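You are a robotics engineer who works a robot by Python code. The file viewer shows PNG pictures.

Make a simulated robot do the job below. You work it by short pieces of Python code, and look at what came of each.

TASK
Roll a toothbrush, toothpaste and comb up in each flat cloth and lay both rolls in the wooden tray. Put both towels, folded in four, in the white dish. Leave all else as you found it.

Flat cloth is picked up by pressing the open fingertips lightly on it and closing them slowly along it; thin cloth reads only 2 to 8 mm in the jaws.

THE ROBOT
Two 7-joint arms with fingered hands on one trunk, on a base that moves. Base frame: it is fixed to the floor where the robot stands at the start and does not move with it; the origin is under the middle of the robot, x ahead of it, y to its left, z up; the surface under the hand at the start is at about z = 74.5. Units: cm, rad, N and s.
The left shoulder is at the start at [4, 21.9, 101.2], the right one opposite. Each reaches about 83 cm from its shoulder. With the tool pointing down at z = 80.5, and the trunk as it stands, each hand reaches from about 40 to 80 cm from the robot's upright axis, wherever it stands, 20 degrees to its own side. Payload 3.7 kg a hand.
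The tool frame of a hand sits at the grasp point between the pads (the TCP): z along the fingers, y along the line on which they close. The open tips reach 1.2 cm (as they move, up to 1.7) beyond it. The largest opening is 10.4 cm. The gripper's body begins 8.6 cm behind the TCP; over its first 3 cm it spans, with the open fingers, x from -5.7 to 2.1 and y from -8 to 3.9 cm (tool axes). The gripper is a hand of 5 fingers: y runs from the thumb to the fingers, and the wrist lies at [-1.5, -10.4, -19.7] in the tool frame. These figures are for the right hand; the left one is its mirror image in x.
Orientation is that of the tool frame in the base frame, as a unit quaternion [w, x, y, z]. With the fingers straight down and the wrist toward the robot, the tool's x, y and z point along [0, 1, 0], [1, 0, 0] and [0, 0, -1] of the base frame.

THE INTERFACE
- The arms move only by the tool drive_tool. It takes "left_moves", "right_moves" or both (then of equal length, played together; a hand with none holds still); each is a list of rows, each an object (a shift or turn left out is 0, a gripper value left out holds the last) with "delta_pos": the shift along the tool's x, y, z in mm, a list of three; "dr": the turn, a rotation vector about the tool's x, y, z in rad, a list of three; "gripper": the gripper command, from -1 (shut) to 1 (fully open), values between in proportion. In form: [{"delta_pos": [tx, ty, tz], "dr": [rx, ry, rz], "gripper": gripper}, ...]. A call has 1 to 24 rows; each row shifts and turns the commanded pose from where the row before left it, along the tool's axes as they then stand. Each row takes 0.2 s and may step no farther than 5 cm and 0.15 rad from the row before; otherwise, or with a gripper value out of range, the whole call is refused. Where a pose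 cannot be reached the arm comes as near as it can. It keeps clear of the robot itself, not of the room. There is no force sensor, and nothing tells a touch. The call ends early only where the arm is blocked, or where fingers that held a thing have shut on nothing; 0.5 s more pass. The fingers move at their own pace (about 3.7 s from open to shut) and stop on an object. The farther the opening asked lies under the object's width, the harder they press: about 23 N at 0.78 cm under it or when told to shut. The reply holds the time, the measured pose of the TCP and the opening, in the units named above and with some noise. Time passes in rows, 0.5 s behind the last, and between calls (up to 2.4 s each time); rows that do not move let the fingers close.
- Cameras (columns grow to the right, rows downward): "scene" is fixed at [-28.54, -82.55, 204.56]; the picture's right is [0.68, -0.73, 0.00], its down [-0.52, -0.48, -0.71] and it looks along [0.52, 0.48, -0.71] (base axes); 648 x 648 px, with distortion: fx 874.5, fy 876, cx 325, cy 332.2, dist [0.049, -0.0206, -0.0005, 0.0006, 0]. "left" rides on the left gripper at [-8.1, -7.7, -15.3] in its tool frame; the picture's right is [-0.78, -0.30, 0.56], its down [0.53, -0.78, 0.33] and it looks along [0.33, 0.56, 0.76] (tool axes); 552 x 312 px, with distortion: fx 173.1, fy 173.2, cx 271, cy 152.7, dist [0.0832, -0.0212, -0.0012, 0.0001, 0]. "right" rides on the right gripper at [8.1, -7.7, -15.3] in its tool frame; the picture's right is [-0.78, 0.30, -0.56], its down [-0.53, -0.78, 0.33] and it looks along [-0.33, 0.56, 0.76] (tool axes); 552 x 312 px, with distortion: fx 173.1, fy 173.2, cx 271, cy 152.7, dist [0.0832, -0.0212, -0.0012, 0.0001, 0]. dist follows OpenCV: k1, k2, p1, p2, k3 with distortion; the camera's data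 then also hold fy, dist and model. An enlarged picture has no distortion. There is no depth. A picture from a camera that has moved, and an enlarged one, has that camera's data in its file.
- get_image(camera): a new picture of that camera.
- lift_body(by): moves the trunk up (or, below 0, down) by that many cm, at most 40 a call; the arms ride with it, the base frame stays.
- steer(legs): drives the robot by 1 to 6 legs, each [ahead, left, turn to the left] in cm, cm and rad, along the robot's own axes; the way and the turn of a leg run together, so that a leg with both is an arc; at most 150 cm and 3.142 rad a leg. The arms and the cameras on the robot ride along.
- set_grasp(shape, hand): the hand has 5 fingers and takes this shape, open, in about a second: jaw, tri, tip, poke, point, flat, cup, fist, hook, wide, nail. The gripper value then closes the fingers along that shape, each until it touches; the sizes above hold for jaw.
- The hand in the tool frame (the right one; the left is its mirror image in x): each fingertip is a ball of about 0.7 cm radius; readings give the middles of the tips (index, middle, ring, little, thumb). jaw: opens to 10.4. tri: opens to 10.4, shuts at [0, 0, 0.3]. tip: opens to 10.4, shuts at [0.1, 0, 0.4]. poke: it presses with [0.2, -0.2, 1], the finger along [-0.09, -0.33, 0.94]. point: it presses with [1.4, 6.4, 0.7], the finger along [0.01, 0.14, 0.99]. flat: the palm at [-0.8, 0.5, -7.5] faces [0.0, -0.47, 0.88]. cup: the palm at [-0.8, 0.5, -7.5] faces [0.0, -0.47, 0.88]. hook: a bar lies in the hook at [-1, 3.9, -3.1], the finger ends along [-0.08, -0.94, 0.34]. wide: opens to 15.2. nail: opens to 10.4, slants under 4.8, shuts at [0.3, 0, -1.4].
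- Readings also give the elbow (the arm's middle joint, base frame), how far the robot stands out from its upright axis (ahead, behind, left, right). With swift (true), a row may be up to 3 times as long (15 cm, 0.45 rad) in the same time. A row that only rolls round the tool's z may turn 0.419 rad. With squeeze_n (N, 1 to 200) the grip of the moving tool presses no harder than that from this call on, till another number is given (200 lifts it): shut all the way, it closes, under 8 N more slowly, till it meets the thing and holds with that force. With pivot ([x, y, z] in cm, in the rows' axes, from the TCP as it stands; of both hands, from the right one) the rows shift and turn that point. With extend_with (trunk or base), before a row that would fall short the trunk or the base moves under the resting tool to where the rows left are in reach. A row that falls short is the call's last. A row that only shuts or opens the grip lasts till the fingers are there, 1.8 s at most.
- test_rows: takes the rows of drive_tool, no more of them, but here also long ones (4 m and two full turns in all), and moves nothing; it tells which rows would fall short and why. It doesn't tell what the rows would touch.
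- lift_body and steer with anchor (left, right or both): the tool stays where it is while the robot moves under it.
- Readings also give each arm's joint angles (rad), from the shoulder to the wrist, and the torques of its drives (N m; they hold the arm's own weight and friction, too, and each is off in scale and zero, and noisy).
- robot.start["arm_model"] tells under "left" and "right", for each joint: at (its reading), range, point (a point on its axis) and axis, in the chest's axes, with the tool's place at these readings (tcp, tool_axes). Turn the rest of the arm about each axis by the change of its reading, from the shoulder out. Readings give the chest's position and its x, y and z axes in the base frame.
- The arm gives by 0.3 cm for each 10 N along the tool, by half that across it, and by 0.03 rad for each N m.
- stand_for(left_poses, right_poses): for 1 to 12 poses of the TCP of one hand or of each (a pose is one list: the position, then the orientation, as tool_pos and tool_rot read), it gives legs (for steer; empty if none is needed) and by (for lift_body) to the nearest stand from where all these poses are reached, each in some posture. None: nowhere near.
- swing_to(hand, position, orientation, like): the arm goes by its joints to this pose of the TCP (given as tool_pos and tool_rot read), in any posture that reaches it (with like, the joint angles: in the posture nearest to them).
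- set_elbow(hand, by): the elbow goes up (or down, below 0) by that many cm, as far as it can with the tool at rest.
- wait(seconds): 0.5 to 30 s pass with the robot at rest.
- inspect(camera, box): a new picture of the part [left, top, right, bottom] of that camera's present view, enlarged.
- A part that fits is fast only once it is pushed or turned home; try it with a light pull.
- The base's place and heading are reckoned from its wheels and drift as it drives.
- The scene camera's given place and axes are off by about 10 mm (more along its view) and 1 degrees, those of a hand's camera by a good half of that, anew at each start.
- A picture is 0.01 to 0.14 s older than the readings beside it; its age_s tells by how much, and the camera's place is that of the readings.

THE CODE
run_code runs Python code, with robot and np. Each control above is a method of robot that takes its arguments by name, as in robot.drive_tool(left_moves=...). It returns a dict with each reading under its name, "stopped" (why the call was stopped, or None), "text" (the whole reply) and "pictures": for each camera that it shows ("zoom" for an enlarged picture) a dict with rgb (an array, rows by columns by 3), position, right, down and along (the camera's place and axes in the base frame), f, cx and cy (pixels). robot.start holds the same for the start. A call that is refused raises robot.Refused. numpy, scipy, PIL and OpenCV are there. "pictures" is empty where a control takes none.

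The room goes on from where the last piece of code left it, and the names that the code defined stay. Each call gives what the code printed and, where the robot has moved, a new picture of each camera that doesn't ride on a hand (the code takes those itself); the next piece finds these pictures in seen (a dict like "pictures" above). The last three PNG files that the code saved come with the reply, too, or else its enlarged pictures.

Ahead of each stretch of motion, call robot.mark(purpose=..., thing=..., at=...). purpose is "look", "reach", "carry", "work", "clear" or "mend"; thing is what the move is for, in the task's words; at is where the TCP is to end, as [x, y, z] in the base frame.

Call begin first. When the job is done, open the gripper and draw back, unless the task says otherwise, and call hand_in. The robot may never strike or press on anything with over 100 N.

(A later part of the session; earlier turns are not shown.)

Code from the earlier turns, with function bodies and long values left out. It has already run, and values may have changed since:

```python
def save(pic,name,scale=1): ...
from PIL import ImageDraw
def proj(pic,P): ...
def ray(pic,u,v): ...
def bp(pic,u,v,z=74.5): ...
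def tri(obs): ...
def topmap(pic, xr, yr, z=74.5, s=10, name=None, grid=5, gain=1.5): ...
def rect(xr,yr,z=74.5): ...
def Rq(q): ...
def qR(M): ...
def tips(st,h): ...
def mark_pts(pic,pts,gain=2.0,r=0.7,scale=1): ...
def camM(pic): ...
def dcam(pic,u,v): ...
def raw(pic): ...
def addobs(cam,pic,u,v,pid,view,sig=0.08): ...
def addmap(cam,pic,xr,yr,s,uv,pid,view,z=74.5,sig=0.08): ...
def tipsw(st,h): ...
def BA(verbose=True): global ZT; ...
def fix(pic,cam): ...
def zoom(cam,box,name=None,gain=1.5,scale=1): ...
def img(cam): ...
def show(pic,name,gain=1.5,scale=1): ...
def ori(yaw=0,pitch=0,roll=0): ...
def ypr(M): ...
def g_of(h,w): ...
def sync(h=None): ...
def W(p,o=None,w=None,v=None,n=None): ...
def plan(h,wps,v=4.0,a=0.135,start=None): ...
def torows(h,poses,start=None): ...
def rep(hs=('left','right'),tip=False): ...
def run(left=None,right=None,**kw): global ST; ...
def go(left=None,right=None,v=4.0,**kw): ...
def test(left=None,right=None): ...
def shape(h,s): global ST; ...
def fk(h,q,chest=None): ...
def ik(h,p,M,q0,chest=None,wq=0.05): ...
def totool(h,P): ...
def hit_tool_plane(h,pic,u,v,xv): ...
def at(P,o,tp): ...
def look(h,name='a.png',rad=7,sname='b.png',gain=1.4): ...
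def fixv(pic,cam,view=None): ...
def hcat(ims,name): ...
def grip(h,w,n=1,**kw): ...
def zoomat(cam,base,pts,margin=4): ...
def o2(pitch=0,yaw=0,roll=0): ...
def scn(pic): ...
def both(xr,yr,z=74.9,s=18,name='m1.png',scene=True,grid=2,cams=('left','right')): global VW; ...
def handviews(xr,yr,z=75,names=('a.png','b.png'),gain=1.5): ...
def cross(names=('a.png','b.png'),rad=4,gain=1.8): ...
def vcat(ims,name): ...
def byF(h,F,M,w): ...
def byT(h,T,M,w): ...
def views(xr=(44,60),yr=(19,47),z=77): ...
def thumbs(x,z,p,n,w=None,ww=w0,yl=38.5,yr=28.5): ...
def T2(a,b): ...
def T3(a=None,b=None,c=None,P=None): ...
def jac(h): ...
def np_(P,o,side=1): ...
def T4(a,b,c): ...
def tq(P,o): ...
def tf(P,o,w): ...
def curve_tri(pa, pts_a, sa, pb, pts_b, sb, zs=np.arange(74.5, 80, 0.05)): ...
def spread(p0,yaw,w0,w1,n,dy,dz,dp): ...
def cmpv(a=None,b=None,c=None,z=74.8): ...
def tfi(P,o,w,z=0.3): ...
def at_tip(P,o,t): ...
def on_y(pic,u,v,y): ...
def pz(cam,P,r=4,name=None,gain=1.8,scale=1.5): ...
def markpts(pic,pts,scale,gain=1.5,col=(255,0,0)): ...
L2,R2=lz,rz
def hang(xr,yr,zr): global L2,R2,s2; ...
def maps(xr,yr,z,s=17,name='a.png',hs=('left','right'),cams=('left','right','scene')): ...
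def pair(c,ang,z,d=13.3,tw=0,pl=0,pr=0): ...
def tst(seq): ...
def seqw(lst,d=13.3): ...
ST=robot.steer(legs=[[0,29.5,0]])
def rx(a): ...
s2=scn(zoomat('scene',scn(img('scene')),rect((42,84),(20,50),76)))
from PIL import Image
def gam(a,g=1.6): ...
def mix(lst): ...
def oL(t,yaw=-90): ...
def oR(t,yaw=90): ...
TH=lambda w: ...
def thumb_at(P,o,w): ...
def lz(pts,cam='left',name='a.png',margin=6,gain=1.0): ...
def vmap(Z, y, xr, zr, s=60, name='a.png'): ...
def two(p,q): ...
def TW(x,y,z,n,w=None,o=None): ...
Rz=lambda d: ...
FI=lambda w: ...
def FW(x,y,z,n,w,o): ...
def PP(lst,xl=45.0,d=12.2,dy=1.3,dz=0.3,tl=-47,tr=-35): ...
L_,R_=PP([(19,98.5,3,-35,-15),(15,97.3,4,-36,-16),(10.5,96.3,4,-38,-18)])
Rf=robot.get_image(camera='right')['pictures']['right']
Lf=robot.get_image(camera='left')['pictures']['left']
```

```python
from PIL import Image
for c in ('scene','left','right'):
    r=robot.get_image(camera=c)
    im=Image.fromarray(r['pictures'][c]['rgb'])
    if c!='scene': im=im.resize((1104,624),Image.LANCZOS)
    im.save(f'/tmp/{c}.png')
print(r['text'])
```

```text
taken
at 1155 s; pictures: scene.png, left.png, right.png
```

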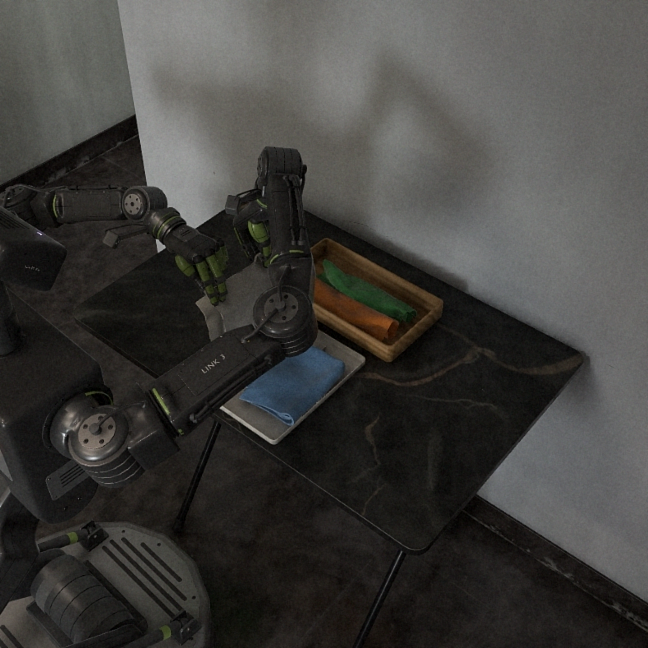

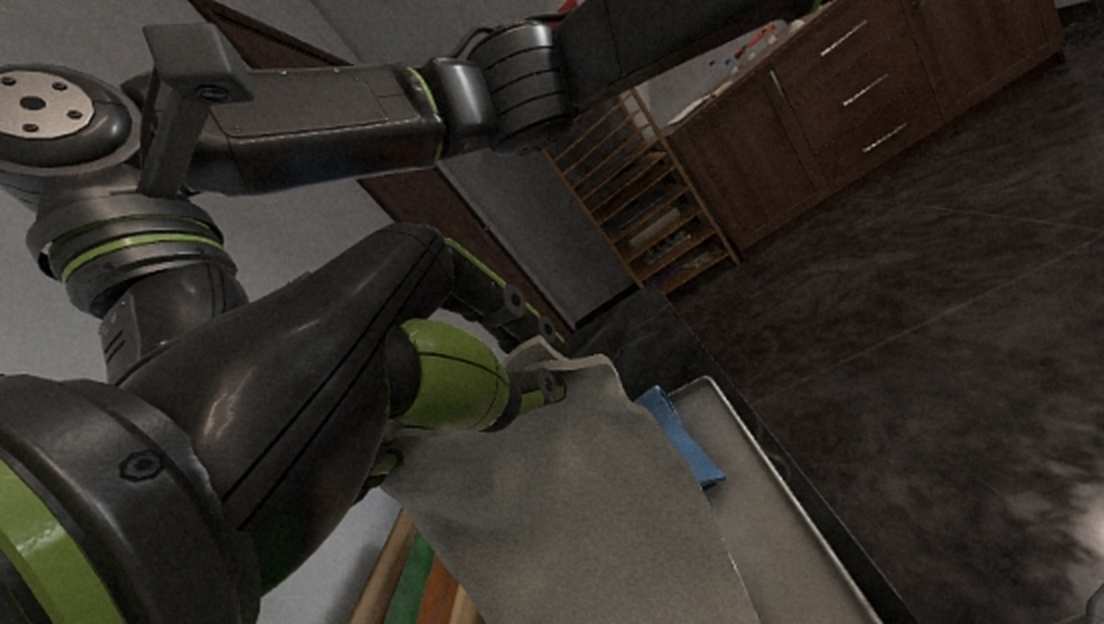

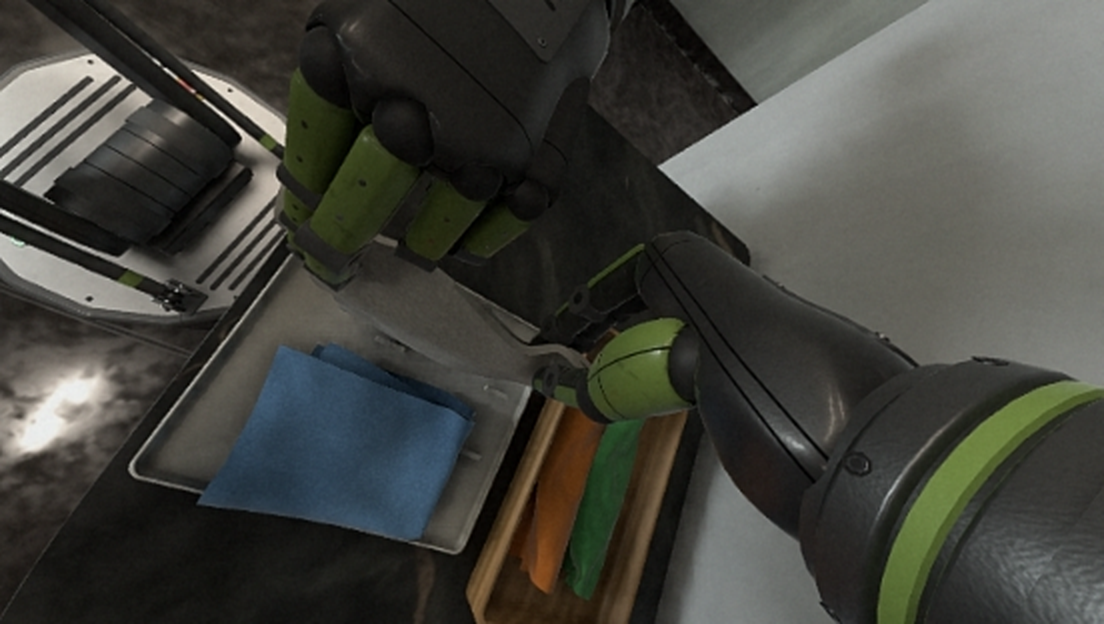

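```python
Z=lz([[44,8,75],[66,8,75],[44,19,76],[66,19,76]],'right',margin=8)
Zf=fixv(Z,'right') if 'fixv' in globals() else Z
im=Image.fromarray(np.clip(Z['rgb'].astype(float)*1.7,0,255).astype('uint8'))
s=2
im=im.resize((im.size[0]*s,im.size[1]*s),Image.LANCZOS); d=ImageDraw.Draw(im)
for y in (8,10,12,14,16,18):
    q=proj(Zf,np.array([[x,y,75.3] for x in (46,50,54,58,62,66)],float))*s
    for p in q: d.ellipse([p[0]-2,p[1]-2,p[0]+2,p[1]+2],fill=(255,255,0))
    d.text(tuple(q[-1]+4),str(y),fill=(255,255,0))
im.save('/tmp/a.png'); print(im.size)
rep()
```

```text
(1104, 630)
left pos [45.02 10.   96.93] ypr [-90.  -37.8  -0.1] w 0.0 err [-0.03 -0.21 -0.08] elb [34.5, 55.5, 97.21]
   q [1.375, 0.698, -1.161, 1.944, 2.112, -0.688, -0.569] tq [14.47, 0.87, 7.06, -0.21, 0.52, 0.89, -0.02]
right pos [57.12 10.97 97.23] ypr [90.2 17.9  0.3] w 0.0 err [-0.   -0.22  0.08] elb [39.5, -13.5, 110.51]
   q [1.859, 0.26, -1.447, 1.108, 1.946, -1.604, -0.642] tq [24.31, -0.62, 5.39, -0.9, 0.22, 0.4, 0.16]
t 1153.8 stopped None
at 1155 s; pictures: a.png
```

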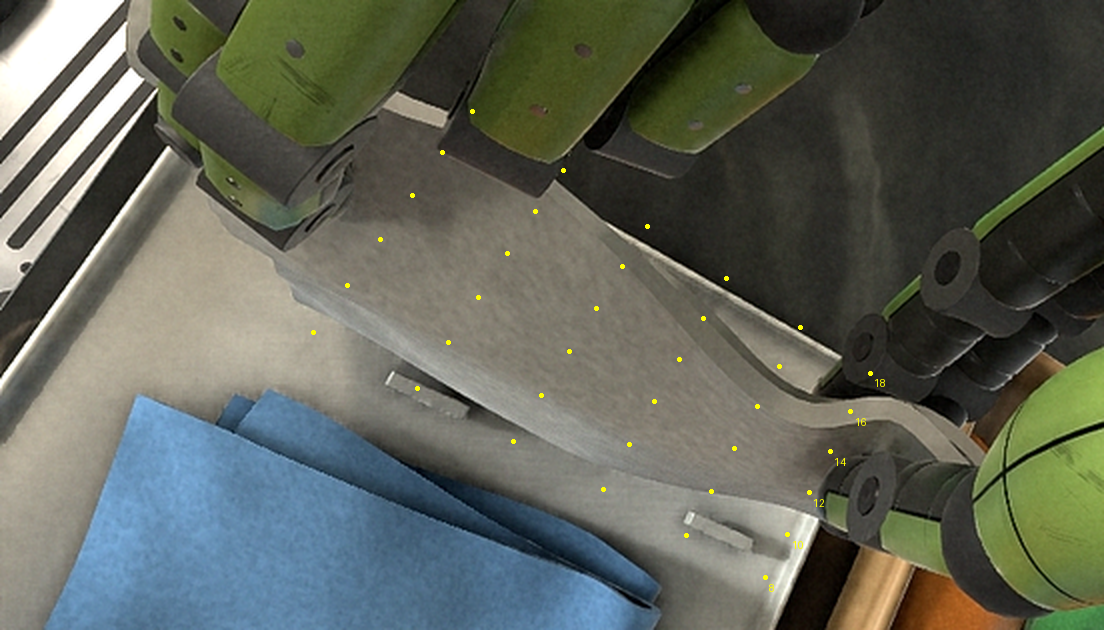

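```python
Pl=img('left'); 
print({k:np.round(Pl[k],2) for k in ('position','right','down','along')})
Pr=img('right'); print({k:np.round(Pr[k],2) for k in ('position','right','down','along')})
def campic(P0,p0,o0,p1,o1):
    q=dict(P0); Rr=o1@o0.T
    q['position']=p1+Rr@(np.array(P0['position'])-p0)
    for k in ('right','down','along'): q[k]=Rr@np.array(P0[k])
    return q
p0=np.array(ST['left_tool_pos']); o0=Rq(ST['left_tool_rot'])
for (y,z,t) in [(10.5,96.3,-38),(9.5,95,-25),(9.5,95,-20),(8,93,-25),(7,92,-30),(7,92,-42),(5,89,-42),(2.8,86.5,-47)]:
    o=oL(t); p=thumb_at((45,y,z),o,0); q=campic(Pl,p0,o0,p,o)
    print(y,z,t,np.round(q['position'],1),proj(q,np.array([[45,13,75.3],[45,15.5,75.3],[54,13,75.3],[54,15.5,75.3],[62,13,75.3],[62,15.5,75.3]])).round(0).tolist())
L_,R_=PP([(9.5,95,4,-22,-18)])
print(test(L_,R_))
```

```text
{'position': array([ 37.15,  25.21, 103.95]), 'right': array([-0.77, -0.11, -0.62]), 'down': array([ 0.54,  0.42, -0.73]), 'along': array([ 0.34, -0.9 , -0.27])}
{'position': array([ 48.48,   7.75, 114.54]), 'right': array([0.78, 0.45, 0.44]), 'down': array([ 0.54, -0.84, -0.08]), 'along': array([ 0.33,  0.3 , -0.9 ])}
10.5 96.3 -38 [ 37.2  25.3 103.9] [[386.0, 328.0], [398.0, 360.0], [318.0, 342.0], [321.0, 372.0], [271.0, 353.0], [269.0, 380.0]]
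9.5 95 -25 [ 37.2  22.2 105.7] [[368.0, 288.0], [379.0, 314.0], [311.0, 304.0], [315.0, 329.0], [270.0, 317.0], [270.0, 340.0]]
9.5 95 -20 [ 37.2  21.2 106.8] [[363.0, 273.0], [373.0, 296.0], [309.0, 290.0], [314.0, 312.0], [270.0, 304.0], [272.0, 325.0]]
8 93 -25 [ 37.2  20.7 103.7] [[368.0, 298.0], [380.0, 328.0], [305.0, 315.0], [310.0, 343.0], [262.0, 328.0], [261.0, 354.0]]
7 92 -30 [ 37.2  20.6 101.6] [[374.0, 324.0], [388.0, 361.0], [302.0, 340.0], [306.0, 374.0], [254.0, 352.0], [251.0, 383.0]]
7 92 -42 [37.2 22.3 98.6] [[385.0, 372.0], [399.0, 420.0], [298.0, 384.0], [298.0, 426.0], [241.0, 392.0], [234.0, 429.0]]
5 89 -42 [37.2 20.3 95.6] [[376.0, 390.0], [389.0, 447.0], [278.0, 401.0], [274.0, 451.0], [216.0, 408.0], [205.0, 449.0]]
2.8 86.5 -47 [37.2 18.6 91.7] [[364.0, 444.0], [-1000.0, -1000.0], [242.0, 446.0], [-1000.0, -1000.0], [174.0, 444.0], [-1000.0, -1000.0]]
every row is in reach
left fingertips at the last pose, as now bent (base frame): [[44.1, 8.2, 95.2], [45.7, 8.1, 95.2], [47.5, 11.8, 101.4], [48.7, 12.0, 101.8], [45.0, 9.8, 94.5]]
right fingertips at the last pose, as now bent (base frame): [[56.2, 10.3, 95.3], [58.0, 10.5, 95.2], [59.6, 11.7, 102.3], [60.8, 11.7, 102.8], [57.1, 8.9, 95.8]]
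None
at 1155 s; pictures: scene
```

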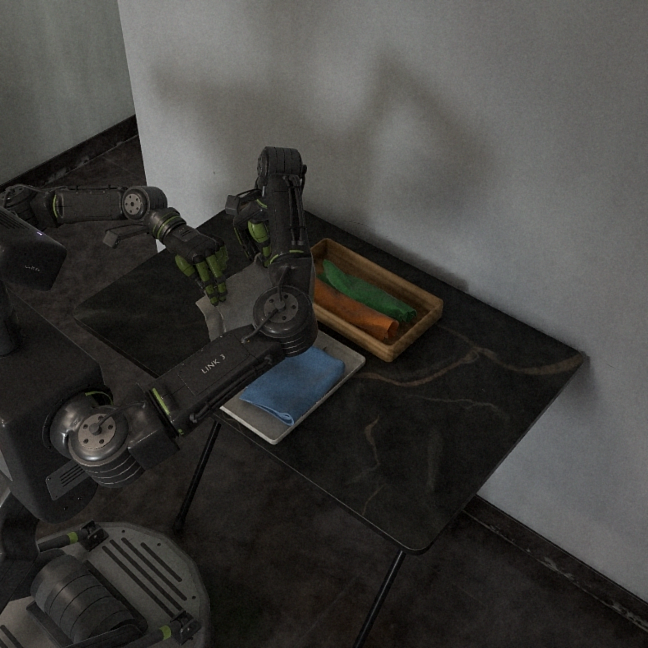

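```python
L_,R_=PP([(10.0,95.3,4,-14,-16)])
test(L_,R_)
robot.mark(purpose='work',thing='grey towel',at=[45,10,96])
go(left=L_,right=R_,squeeze_n=8); rep()
Z=lz([[42,6,75],[66,6,75],[42,19,76],[66,19,76],[45,8,84],[62,8,84]],'left',margin=8)
Zf=fixv(Z,'left')
im=Image.fromarray(np.clip(Z['rgb'].astype(float)*1.6,0,255).astype('uint8'))
s=2
im=im.resize((im.size[0]*s,im.size[1]*s),Image.LANCZOS); d=ImageDraw.Draw(im)
for y in (8,10,12,14,16,18):
    q=proj(Zf,np.array([[x,y,75.3] for x in (42,46,50,54,58,62,66)],float))*s
    for p in q: d.ellipse([p[0]-2,p[1]-2,p[0]+2,p[1]+2],fill=(255,255,0))
    d.text(tuple(q[0]+4),str(y),fill=(255,255,0))
im.save('/tmp/a.png')
```

```text
every row is in reach
left fingertips at the last pose, as now bent (base frame): [[44.1, 8.7, 95.3], [45.7, 8.6, 95.3], [47.5, 11.3, 102.0], [48.7, 11.6, 102.4], [45.0, 10.3, 94.9]]
right fingertips at the last pose, as now bent (base frame): [[56.2, 10.8, 95.5], [58.0, 11.0, 95.5], [59.6, 11.9, 102.6], [60.8, 12.0, 103.1], [57.1, 9.4, 96.1]]
left pos [45.1   9.23 95.66] ypr [-90.1 -13.8  -0.2] w 0.0 err [ 0.05 -0.25 -0.11] elb [37.4, 51.02, 105.19]
   q [1.691, 0.532, -1.356, 1.824, 1.988, -0.953, -0.305] tq [15.36, 0.4, 7.0, -1.73, 0.27, 0.86, -0.02]
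right pos [57.14 10.52 96.17] ypr [90.1 16.2  0.1] w 0.0 err [ 0.02 -0.15  0.05] elb [39.41, -14.7, 109.6]
   q [1.831, 0.298, -1.438, 1.155, 1.944, -1.571, -0.641] tq [23.01, 0.43, 5.93, -0.22, 0.25, 0.62, 0.19]
t 1156.6 stopped None
at 1157 s; pictures: scene, a.png
```

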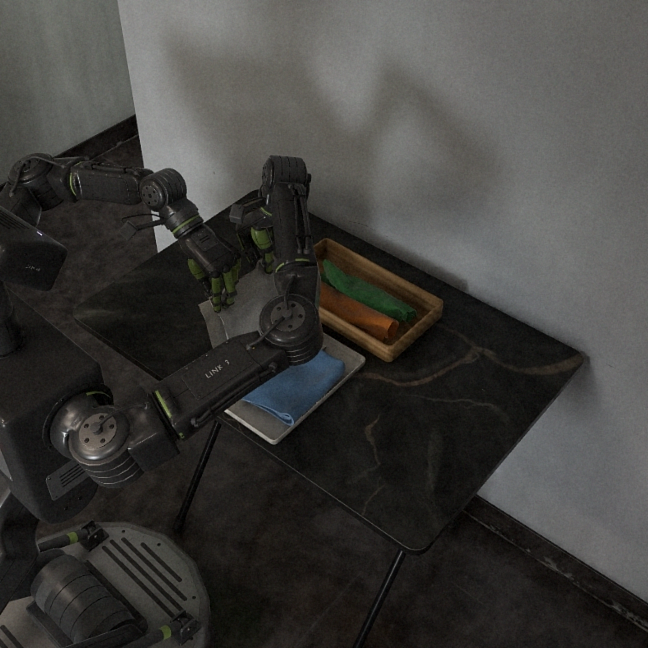

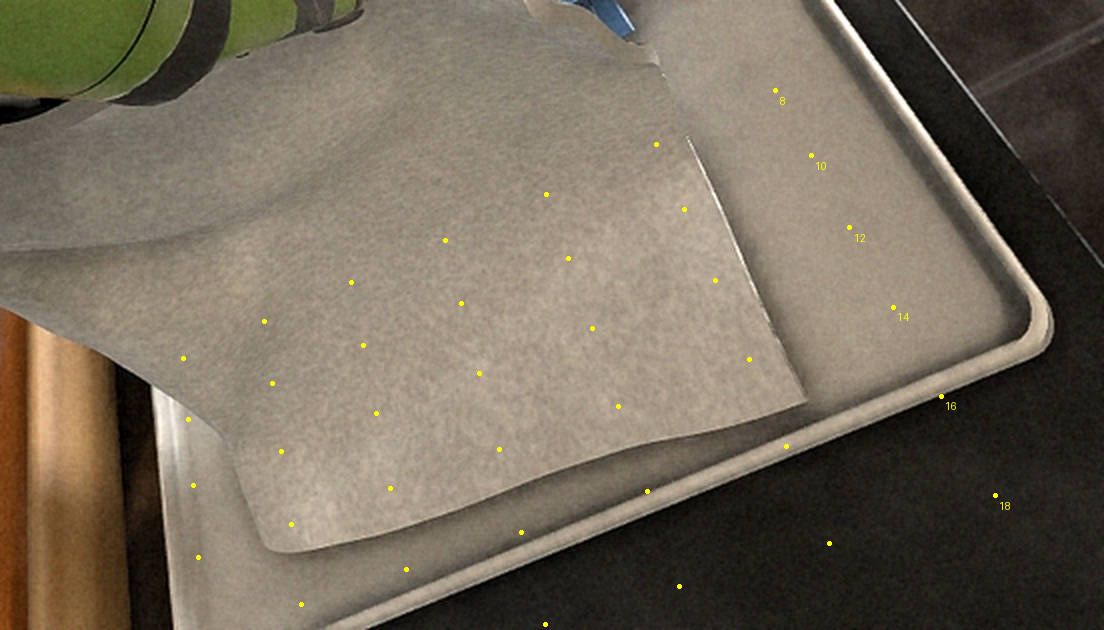

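```python
print(bp(Zf,806/2,401/2,75.6),bp(Zf,270/2,548/2,75.6),bp(Zf,688/2,137/2,76.5))
hang((41,64),(7,14),(92,99))
print(tips(ST,'left').round(1)); print(tips(ST,'right').round(1))
```

```text
[44.993 15.299 75.6  ] [62.724 14.462 75.6  ] [44.71   8.624 76.5  ]
[[ 44.1   8.8  95.3]
 [ 46.    8.6  95.3]
 [ 47.7  11.3 102. ]
 [ 48.8  11.4 102.5]
 [ 45.2  10.4  94.9]]
[[ 56.2  10.9  95.5]
 [ 58.1  11.   95.5]
 [ 59.6  11.9 102.6]
 [ 60.9  12.  103.1]
 [ 57.2   9.4  96. ]]
at 1157 s; pictures: a.png, b.png, c.png
```

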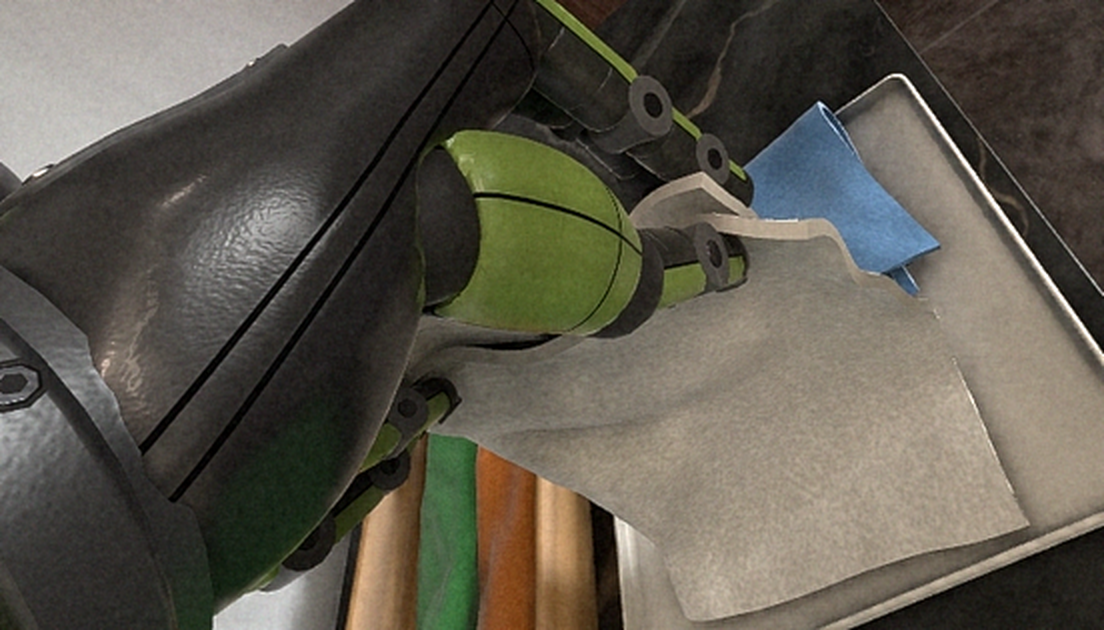

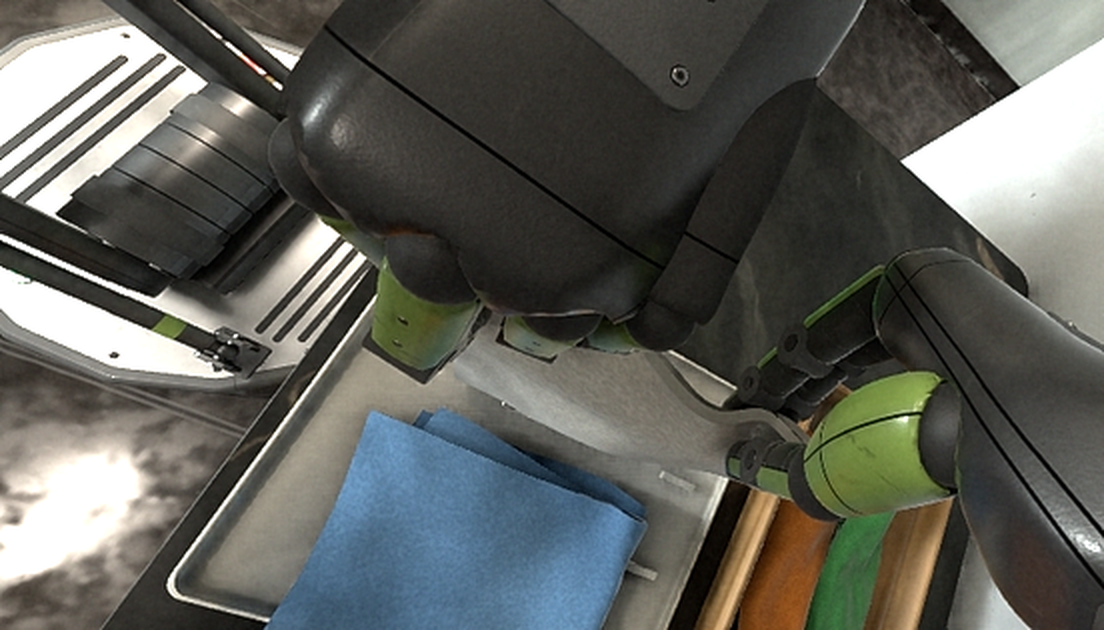

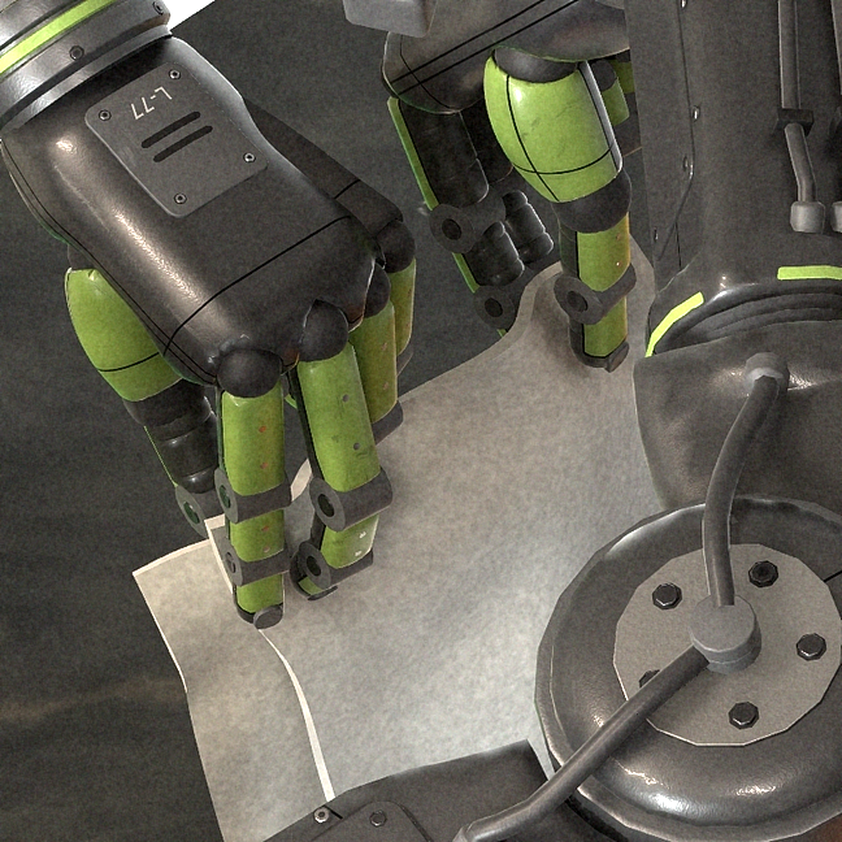

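```python
print(T3(a=(826,222),c=(133,572)), T3(a=(703,172),c=(205,522)))
print(T3(b=(762,412),c=(556,262)))
```

```text
(array([41.83, 11.52, 95.8 ]), array([0.26, 0.26])) (array([43.46,  9.94, 97.76]), array([0.02, 0.02]))
(array([56.72, 10.86, 97.86]), array([0.63, 0.63]))
at 1157 s; pictures: none, as the robot has not moved
```

```python
L1,R1=PP([(7.5,91.8,4,-30,-24)],xl=46.6,dy=1.1)
L2_,R2_=PP([(4.5,87.0,5,-45,-33)],xl=47.8,dy=0.9)
test(L1+L2_,R1+R2_)
robot.mark(purpose='work',thing='grey towel',at=[47.8,4.5,87.5])
go(left=L1+L2_,right=R1+R2_,squeeze_n=8); rep()
hang((42,65),(0,16),(75,89))
```

```text
every row is in reach
left fingertips at the last pose, as now bent (base frame): [[46.8, 3.6, 87.6], [48.7, 3.4, 87.6], [50.3, 9.1, 92.0], [51.5, 9.5, 92.3], [47.9, 4.7, 86.4]]
right fingertips at the last pose, as now bent (base frame): [[59.0, 4.9, 87.3], [60.8, 5.1, 87.2], [62.4, 8.0, 93.8], [63.6, 8.2, 94.3], [59.9, 3.7, 88.2]]
left pos [47.84  4.07 87.66] ypr [-90.  -45.   -0.4] w 0.0 err [-0.01 -0.23 -0.1 ] elb [35.0, 50.4, 88.7]
   q [1.08, 0.51, -1.159, 1.765, 2.094, -0.579, -0.899] tq [15.64, 0.42, 6.45, 2.01, 0.49, 0.65, 0.04]
right pos [59.92  4.83 88.  ] ypr [89.7 32.7 -0.2] w 0.0 err [ 0.   -0.12  0.01] elb [40.21, -13.71, 107.41]
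   q [1.765, 0.269, -1.613, 1.101, 1.778, -1.604, -0.724] tq [24.43, -0.39, 5.42, -0.54, 0.0, 0.2, 0.15]
t 1159.6 stopped None
at 1160 s; pictures: scene, a.png, b.png, c.png
```

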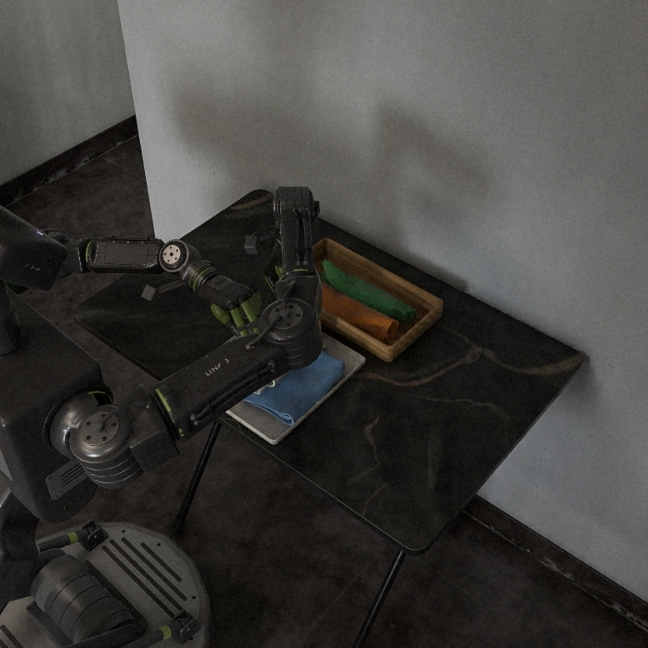

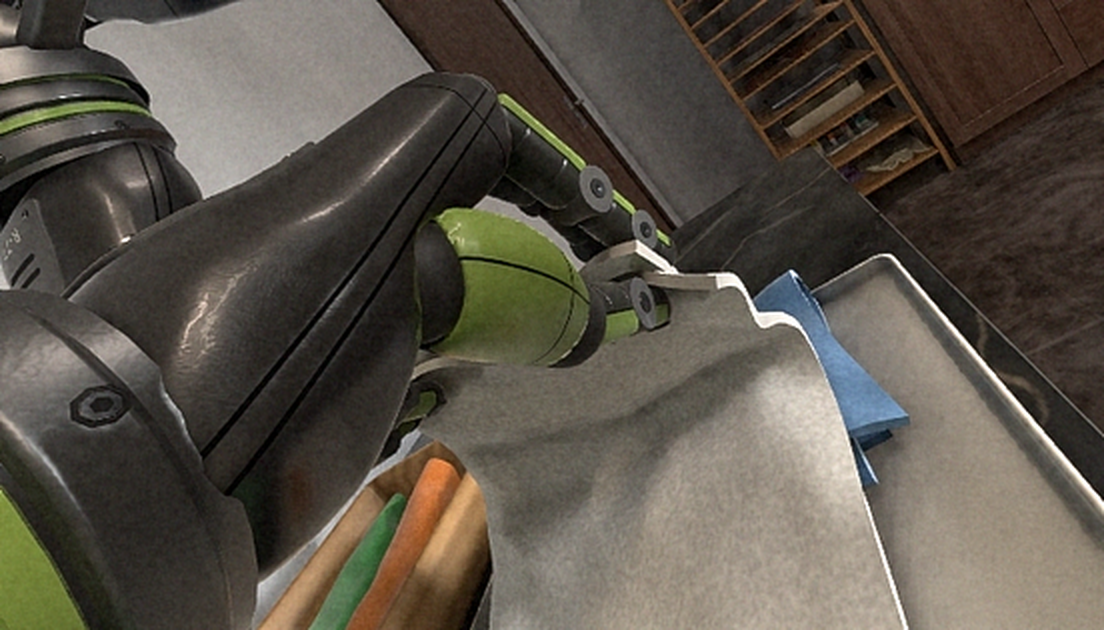

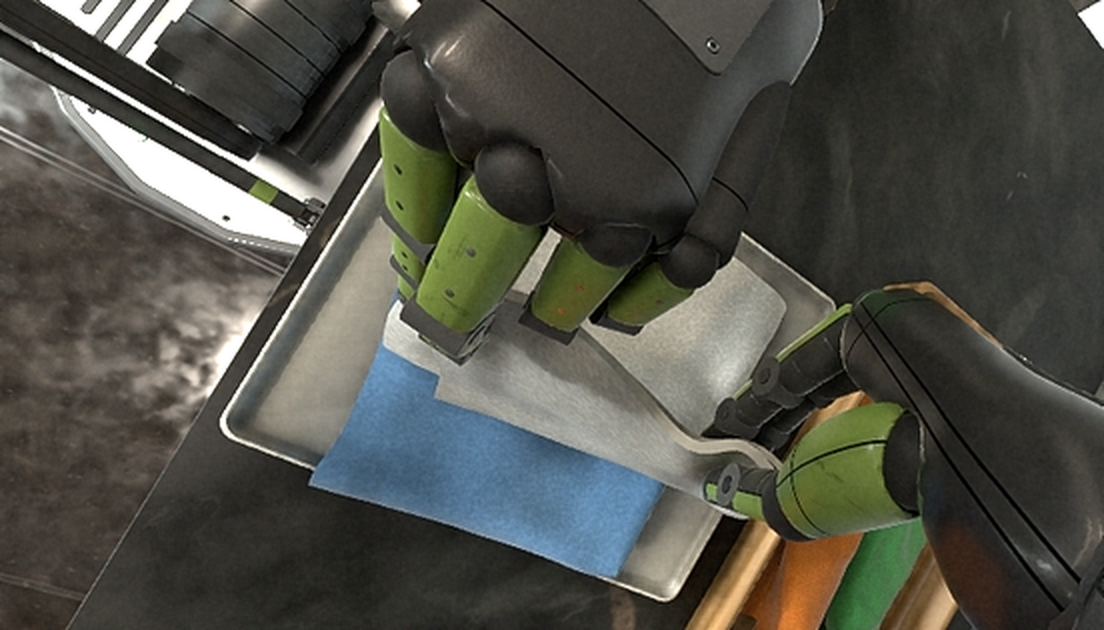

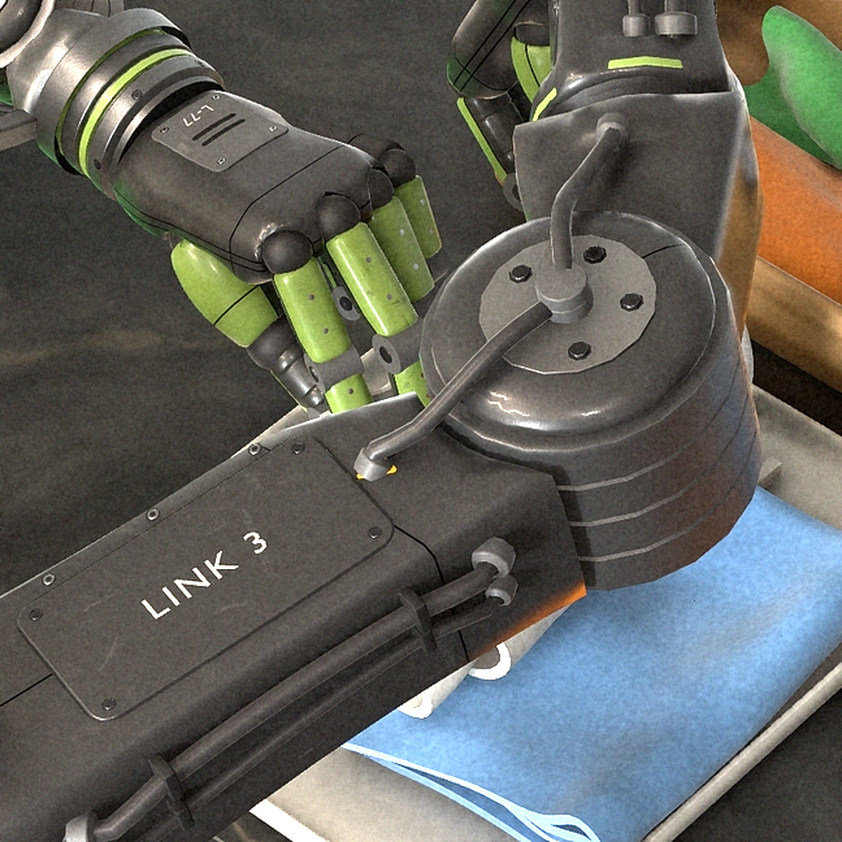

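```python
Rf=R2
print(bp(R2,783/2,300/2,75.6),bp(R2,740/2,258/2,75.6))
L_,R_=PP([(7.5,85,3,-46,-34),(10.3,82.2,3),(11.8,80,3)],xl=47.8,dy=0.9)
test(L_,R_)
robot.mark(purpose='work',thing='grey towel',at=[47.8,11.5,80.6])
go(left=L_,right=R_,squeeze_n=8); rep()
hang((42,65),(0,17),(75,82))
```

```text
[62.607 15.589 75.6  ] [58.358 15.952 75.6  ]
every row is in reach
left fingertips at the last pose, as now bent (base frame): [[46.8, 10.9, 80.6], [48.7, 10.7, 80.7], [50.3, 16.6, 84.8], [51.5, 17.0, 85.1], [47.9, 11.9, 79.5]]
right fingertips at the last pose, as now bent (base frame): [[59.0, 12.2, 80.4], [60.8, 12.3, 80.3], [62.4, 15.6, 86.7], [63.6, 15.8, 87.2], [59.9, 11.0, 81.4]]
left pos [47.82 11.5  80.71] ypr [-90.1 -46.8   0.3] w 0.0 err [-0.03 -0.12 -0.06] elb [29.11, 54.32, 83.92]
   q [0.808, 0.648, -1.0, 1.744, 2.25, -0.731, -1.246] tq [14.06, 1.18, 5.65, 2.61, 0.82, 0.04, 0.02]
right pos [59.91 12.11 81.04] ypr [90.  34.9 -0.1] w 0.0 err [-0.01 -0.16  0.04] elb [41.3, -6.89, 103.58]
   q [1.648, 0.052, -1.649, 0.948, 1.698, -1.524, -0.675] tq [24.7, 0.32, 4.98, -0.23, -0.17, 0.33, 0.11]
t 1162.4 stopped None
at 1162 s; pictures: scene, a.png, b.png, c.png
```

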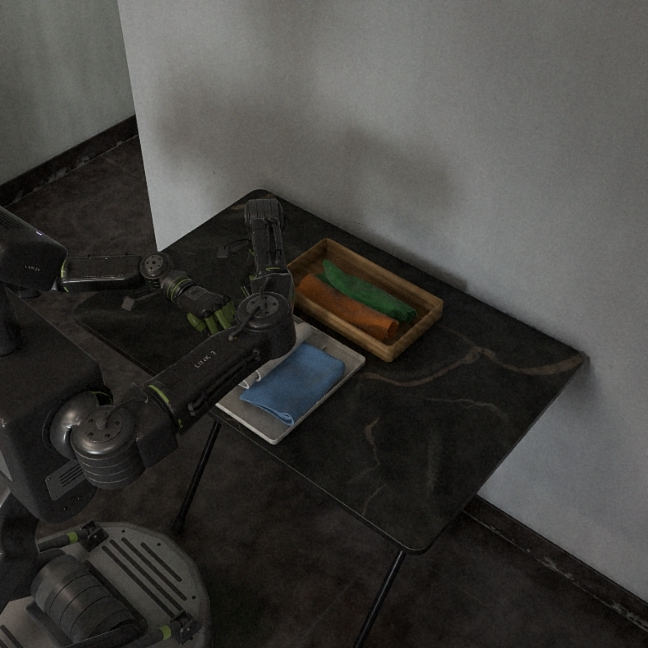

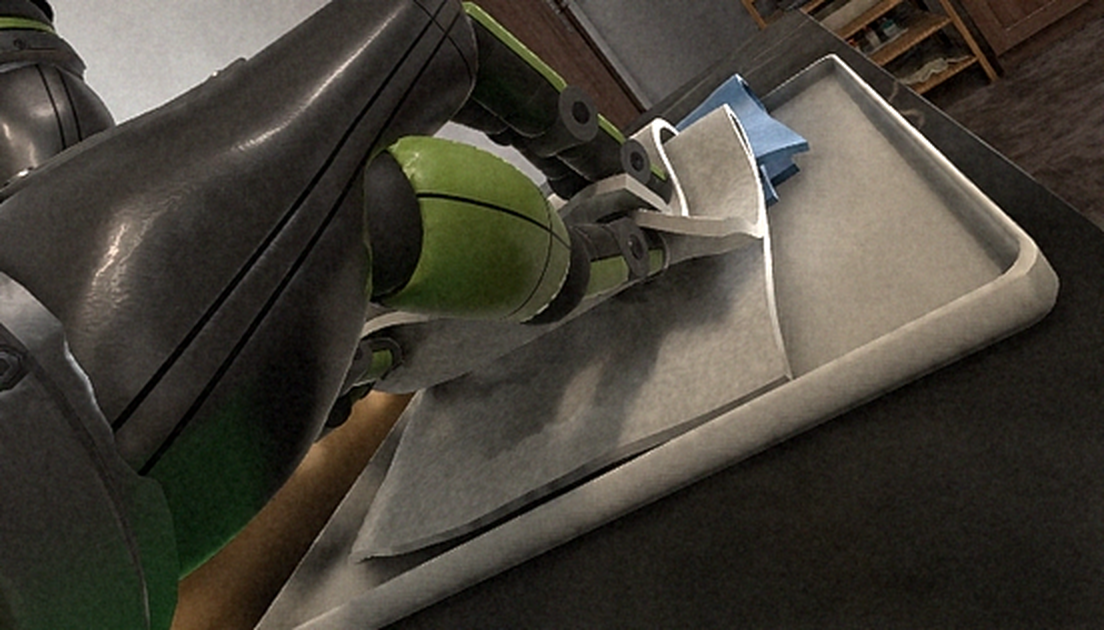

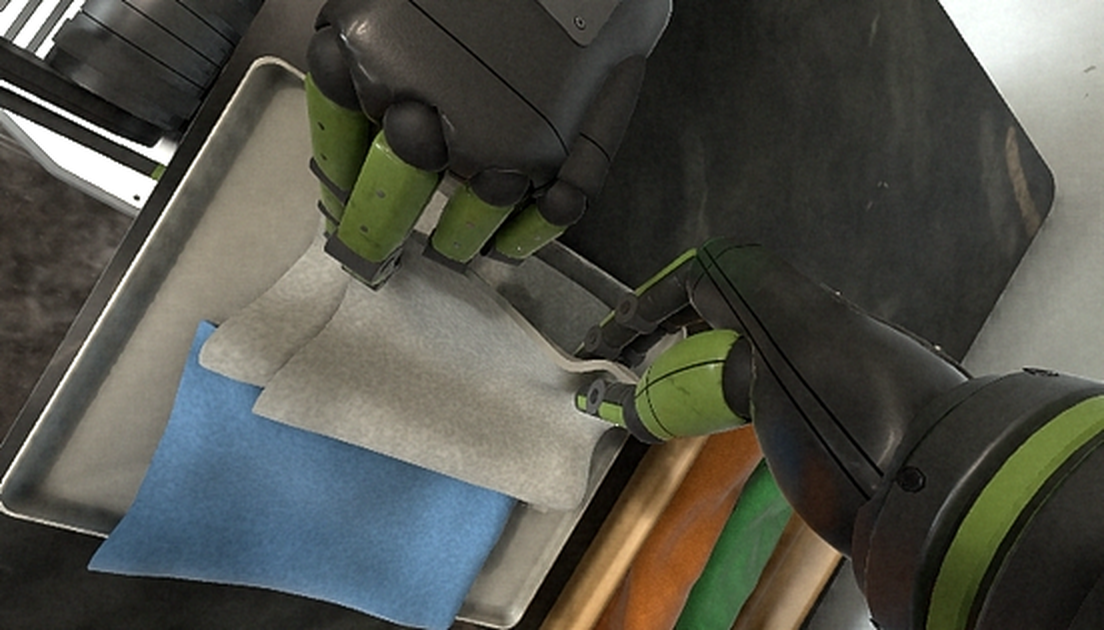

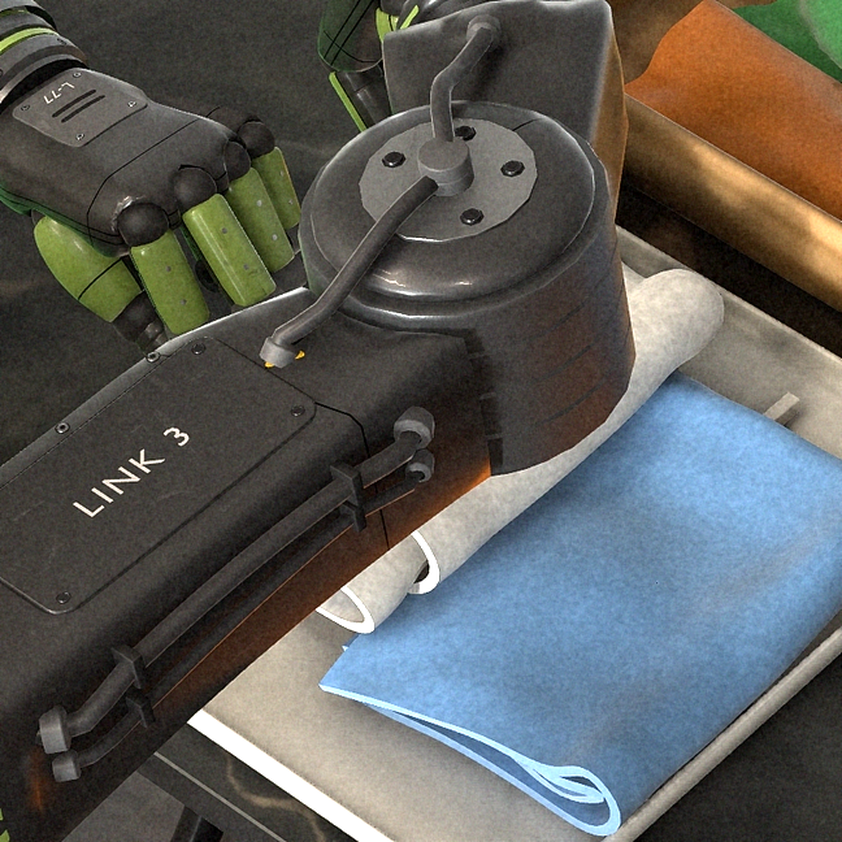

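```python
def bpx(P,u,v,x):
    a=bp(P,u,v,75.0); c=np.array(P['position']); t=(x-c[0])/(a[0]-c[0]); return (c+t*(a-c)).round(2)
print('lower near',bp(L2,790/2,378/2,75.8),'lower far',bp(L2,358/2,557/2,75.7))
for x in (44.4,44.8,45.2): print('upper inner',bpx(L2,762/2,235/2,x))
for x in (46,46.5): print('upper outer',bpx(L2,628/2,175/2,x))
print('fold inner',T3(a=(728,107),b=(201,358)),T3(b=(201,358),c=(372,628)),'outer',T3(a=(662,121),b=(254,410)),T3(b=(254,410),c=(435,585)))
print('far fold',T3(b=(578,500),c=(718,295)))
print(tips(ST,'left').round(1)); print(tips(ST,'right').round(1))
Z=lz([[56,10,82],[64,10,82],[56,16,75],[64,16,75],[60,8,80]],'left',margin=10); show(Z,'a.png',1.6,2)
Z2=lz([[56,8,82],[65,8,82],[56,17,75],[65,17,75],[60,15,82]],'right',margin=10); show(Z2,'b.png',1.6,2)
```

```text
lower near [45.267 15.084 75.8  ] lower far [63.761 14.267 75.7  ]
upper inner [44.4  12.44 78.23]
upper inner [44.8  11.11 77.62]
upper inner [45.2   9.78 77.01]
upper outer [46.   13.59 82.04]
upper outer [46.5  12.45 81.78]
fold inner (array([44.97,  4.12, 79.88]), array([0.24, 0.24])) (array([44.78,  2.99, 77.84]), array([0.28, 0.28])) outer (array([47.78,  3.58, 80.87]), array([0.23, 0.23])) (array([47.56,  2.28, 78.43]), array([0., 0.]))
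far fold (array([64.73,  4.95, 78.45]), array([0.02, 0.02]))
[[46.8 11.  80.7]
 [48.8 10.8 80.8]
 [50.3 16.7 84.9]
 [51.5 17.  85.2]
 [47.9 11.9 79.5]]
[[59.  12.2 80.3]
 [60.8 12.2 80.3]
 [62.4 15.5 86.7]
 [63.6 15.7 87.2]
 [59.9 11.  81.3]]
at 1162 s; pictures: a.png, b.png
```

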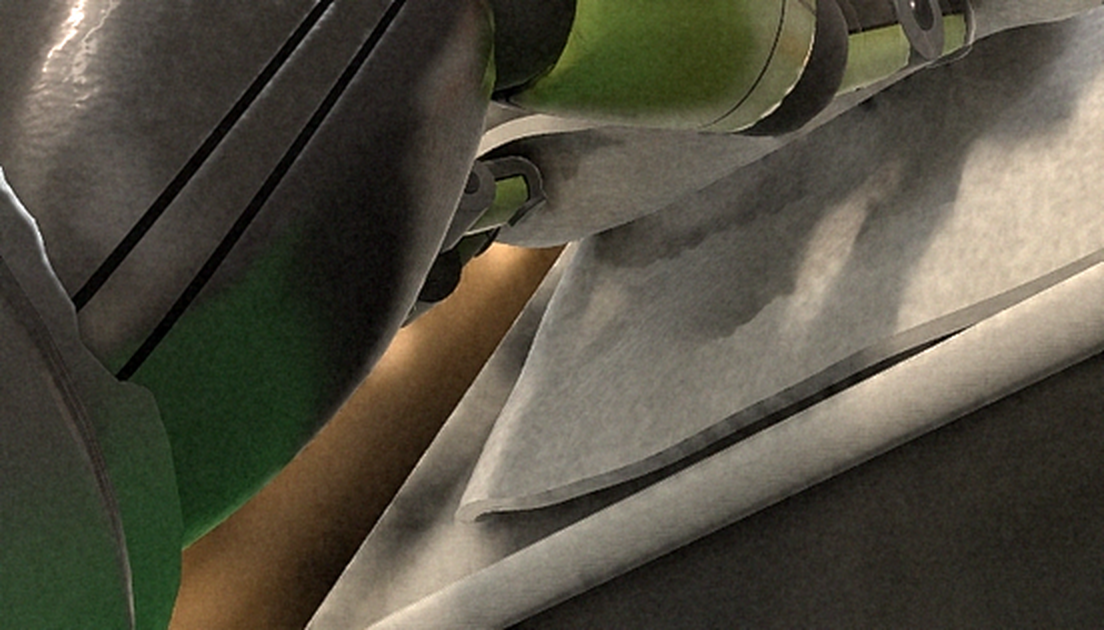

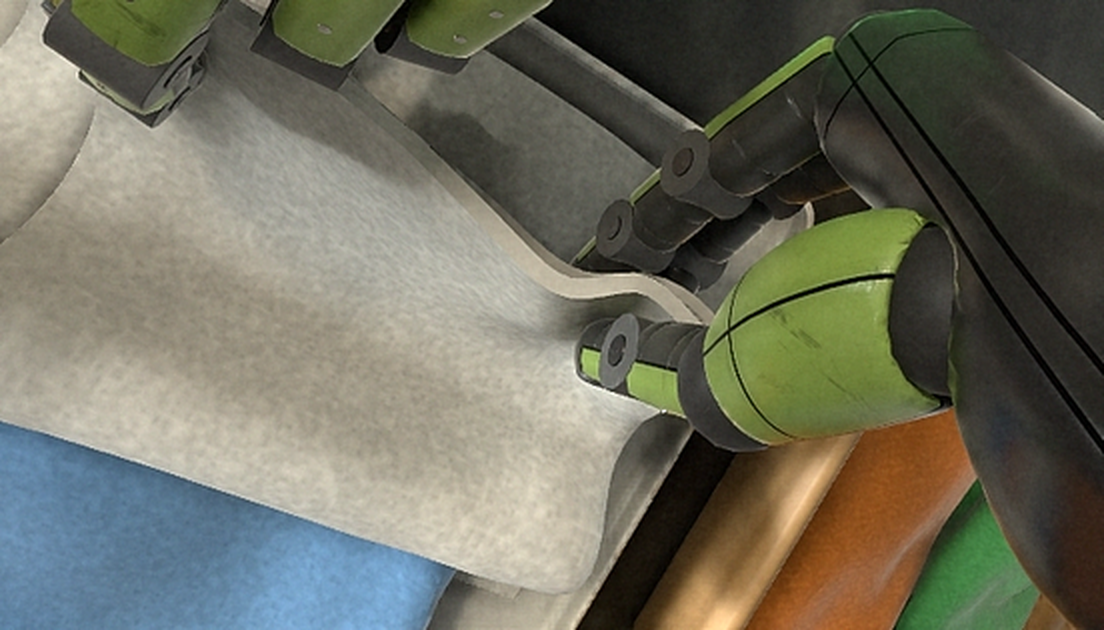

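```python
L_,R_=PP([(13.2,78.7,3),(14.0,77.5,3)],xl=47.8,dy=0.7,dz=0.1)
test(L_,R_)
robot.mark(purpose='work',thing='grey towel',at=[47.8,13.7,78.2])
go(left=L_,right=R_,squeeze_n=8); rep()
hang((42,65),(0,17),(75,81))
```

```text
every row is in reach
left fingertips at the last pose, as now bent (base frame): [[46.8, 13.1, 78.1], [48.7, 12.9, 78.2], [50.3, 18.8, 82.3], [51.5, 19.2, 82.6], [47.9, 14.1, 77.0]]
right fingertips at the last pose, as now bent (base frame): [[59.0, 14.2, 77.7], [60.8, 14.3, 77.6], [62.4, 17.6, 84.0], [63.6, 17.8, 84.5], [59.9, 13.0, 78.7]]
left pos [47.77 13.74 78.21] ypr [-90.1 -46.9   0.3] w 0.0 err [-0.08 -0.08 -0.06] elb [27.38, 55.0, 83.0]
   q [0.724, 0.67, -0.953, 1.703, 2.285, -0.794, -1.351] tq [13.28, 1.92, 5.39, 2.45, 0.77, -0.31, 0.05]
right pos [59.89 14.09 78.32] ypr [90.  34.9  0. ] w 0.0 err [-0.03 -0.18  0.02] elb [41.31, -4.77, 102.3]
   q [1.602, -0.014, -1.679, 0.88, 1.686, -1.477, -0.681] tq [25.23, -0.66, 4.59, -0.69, -0.3, 0.44, 0.03]
t 1164.1 stopped None
at 1164 s; pictures: scene, a.png, b.png, c.png
```

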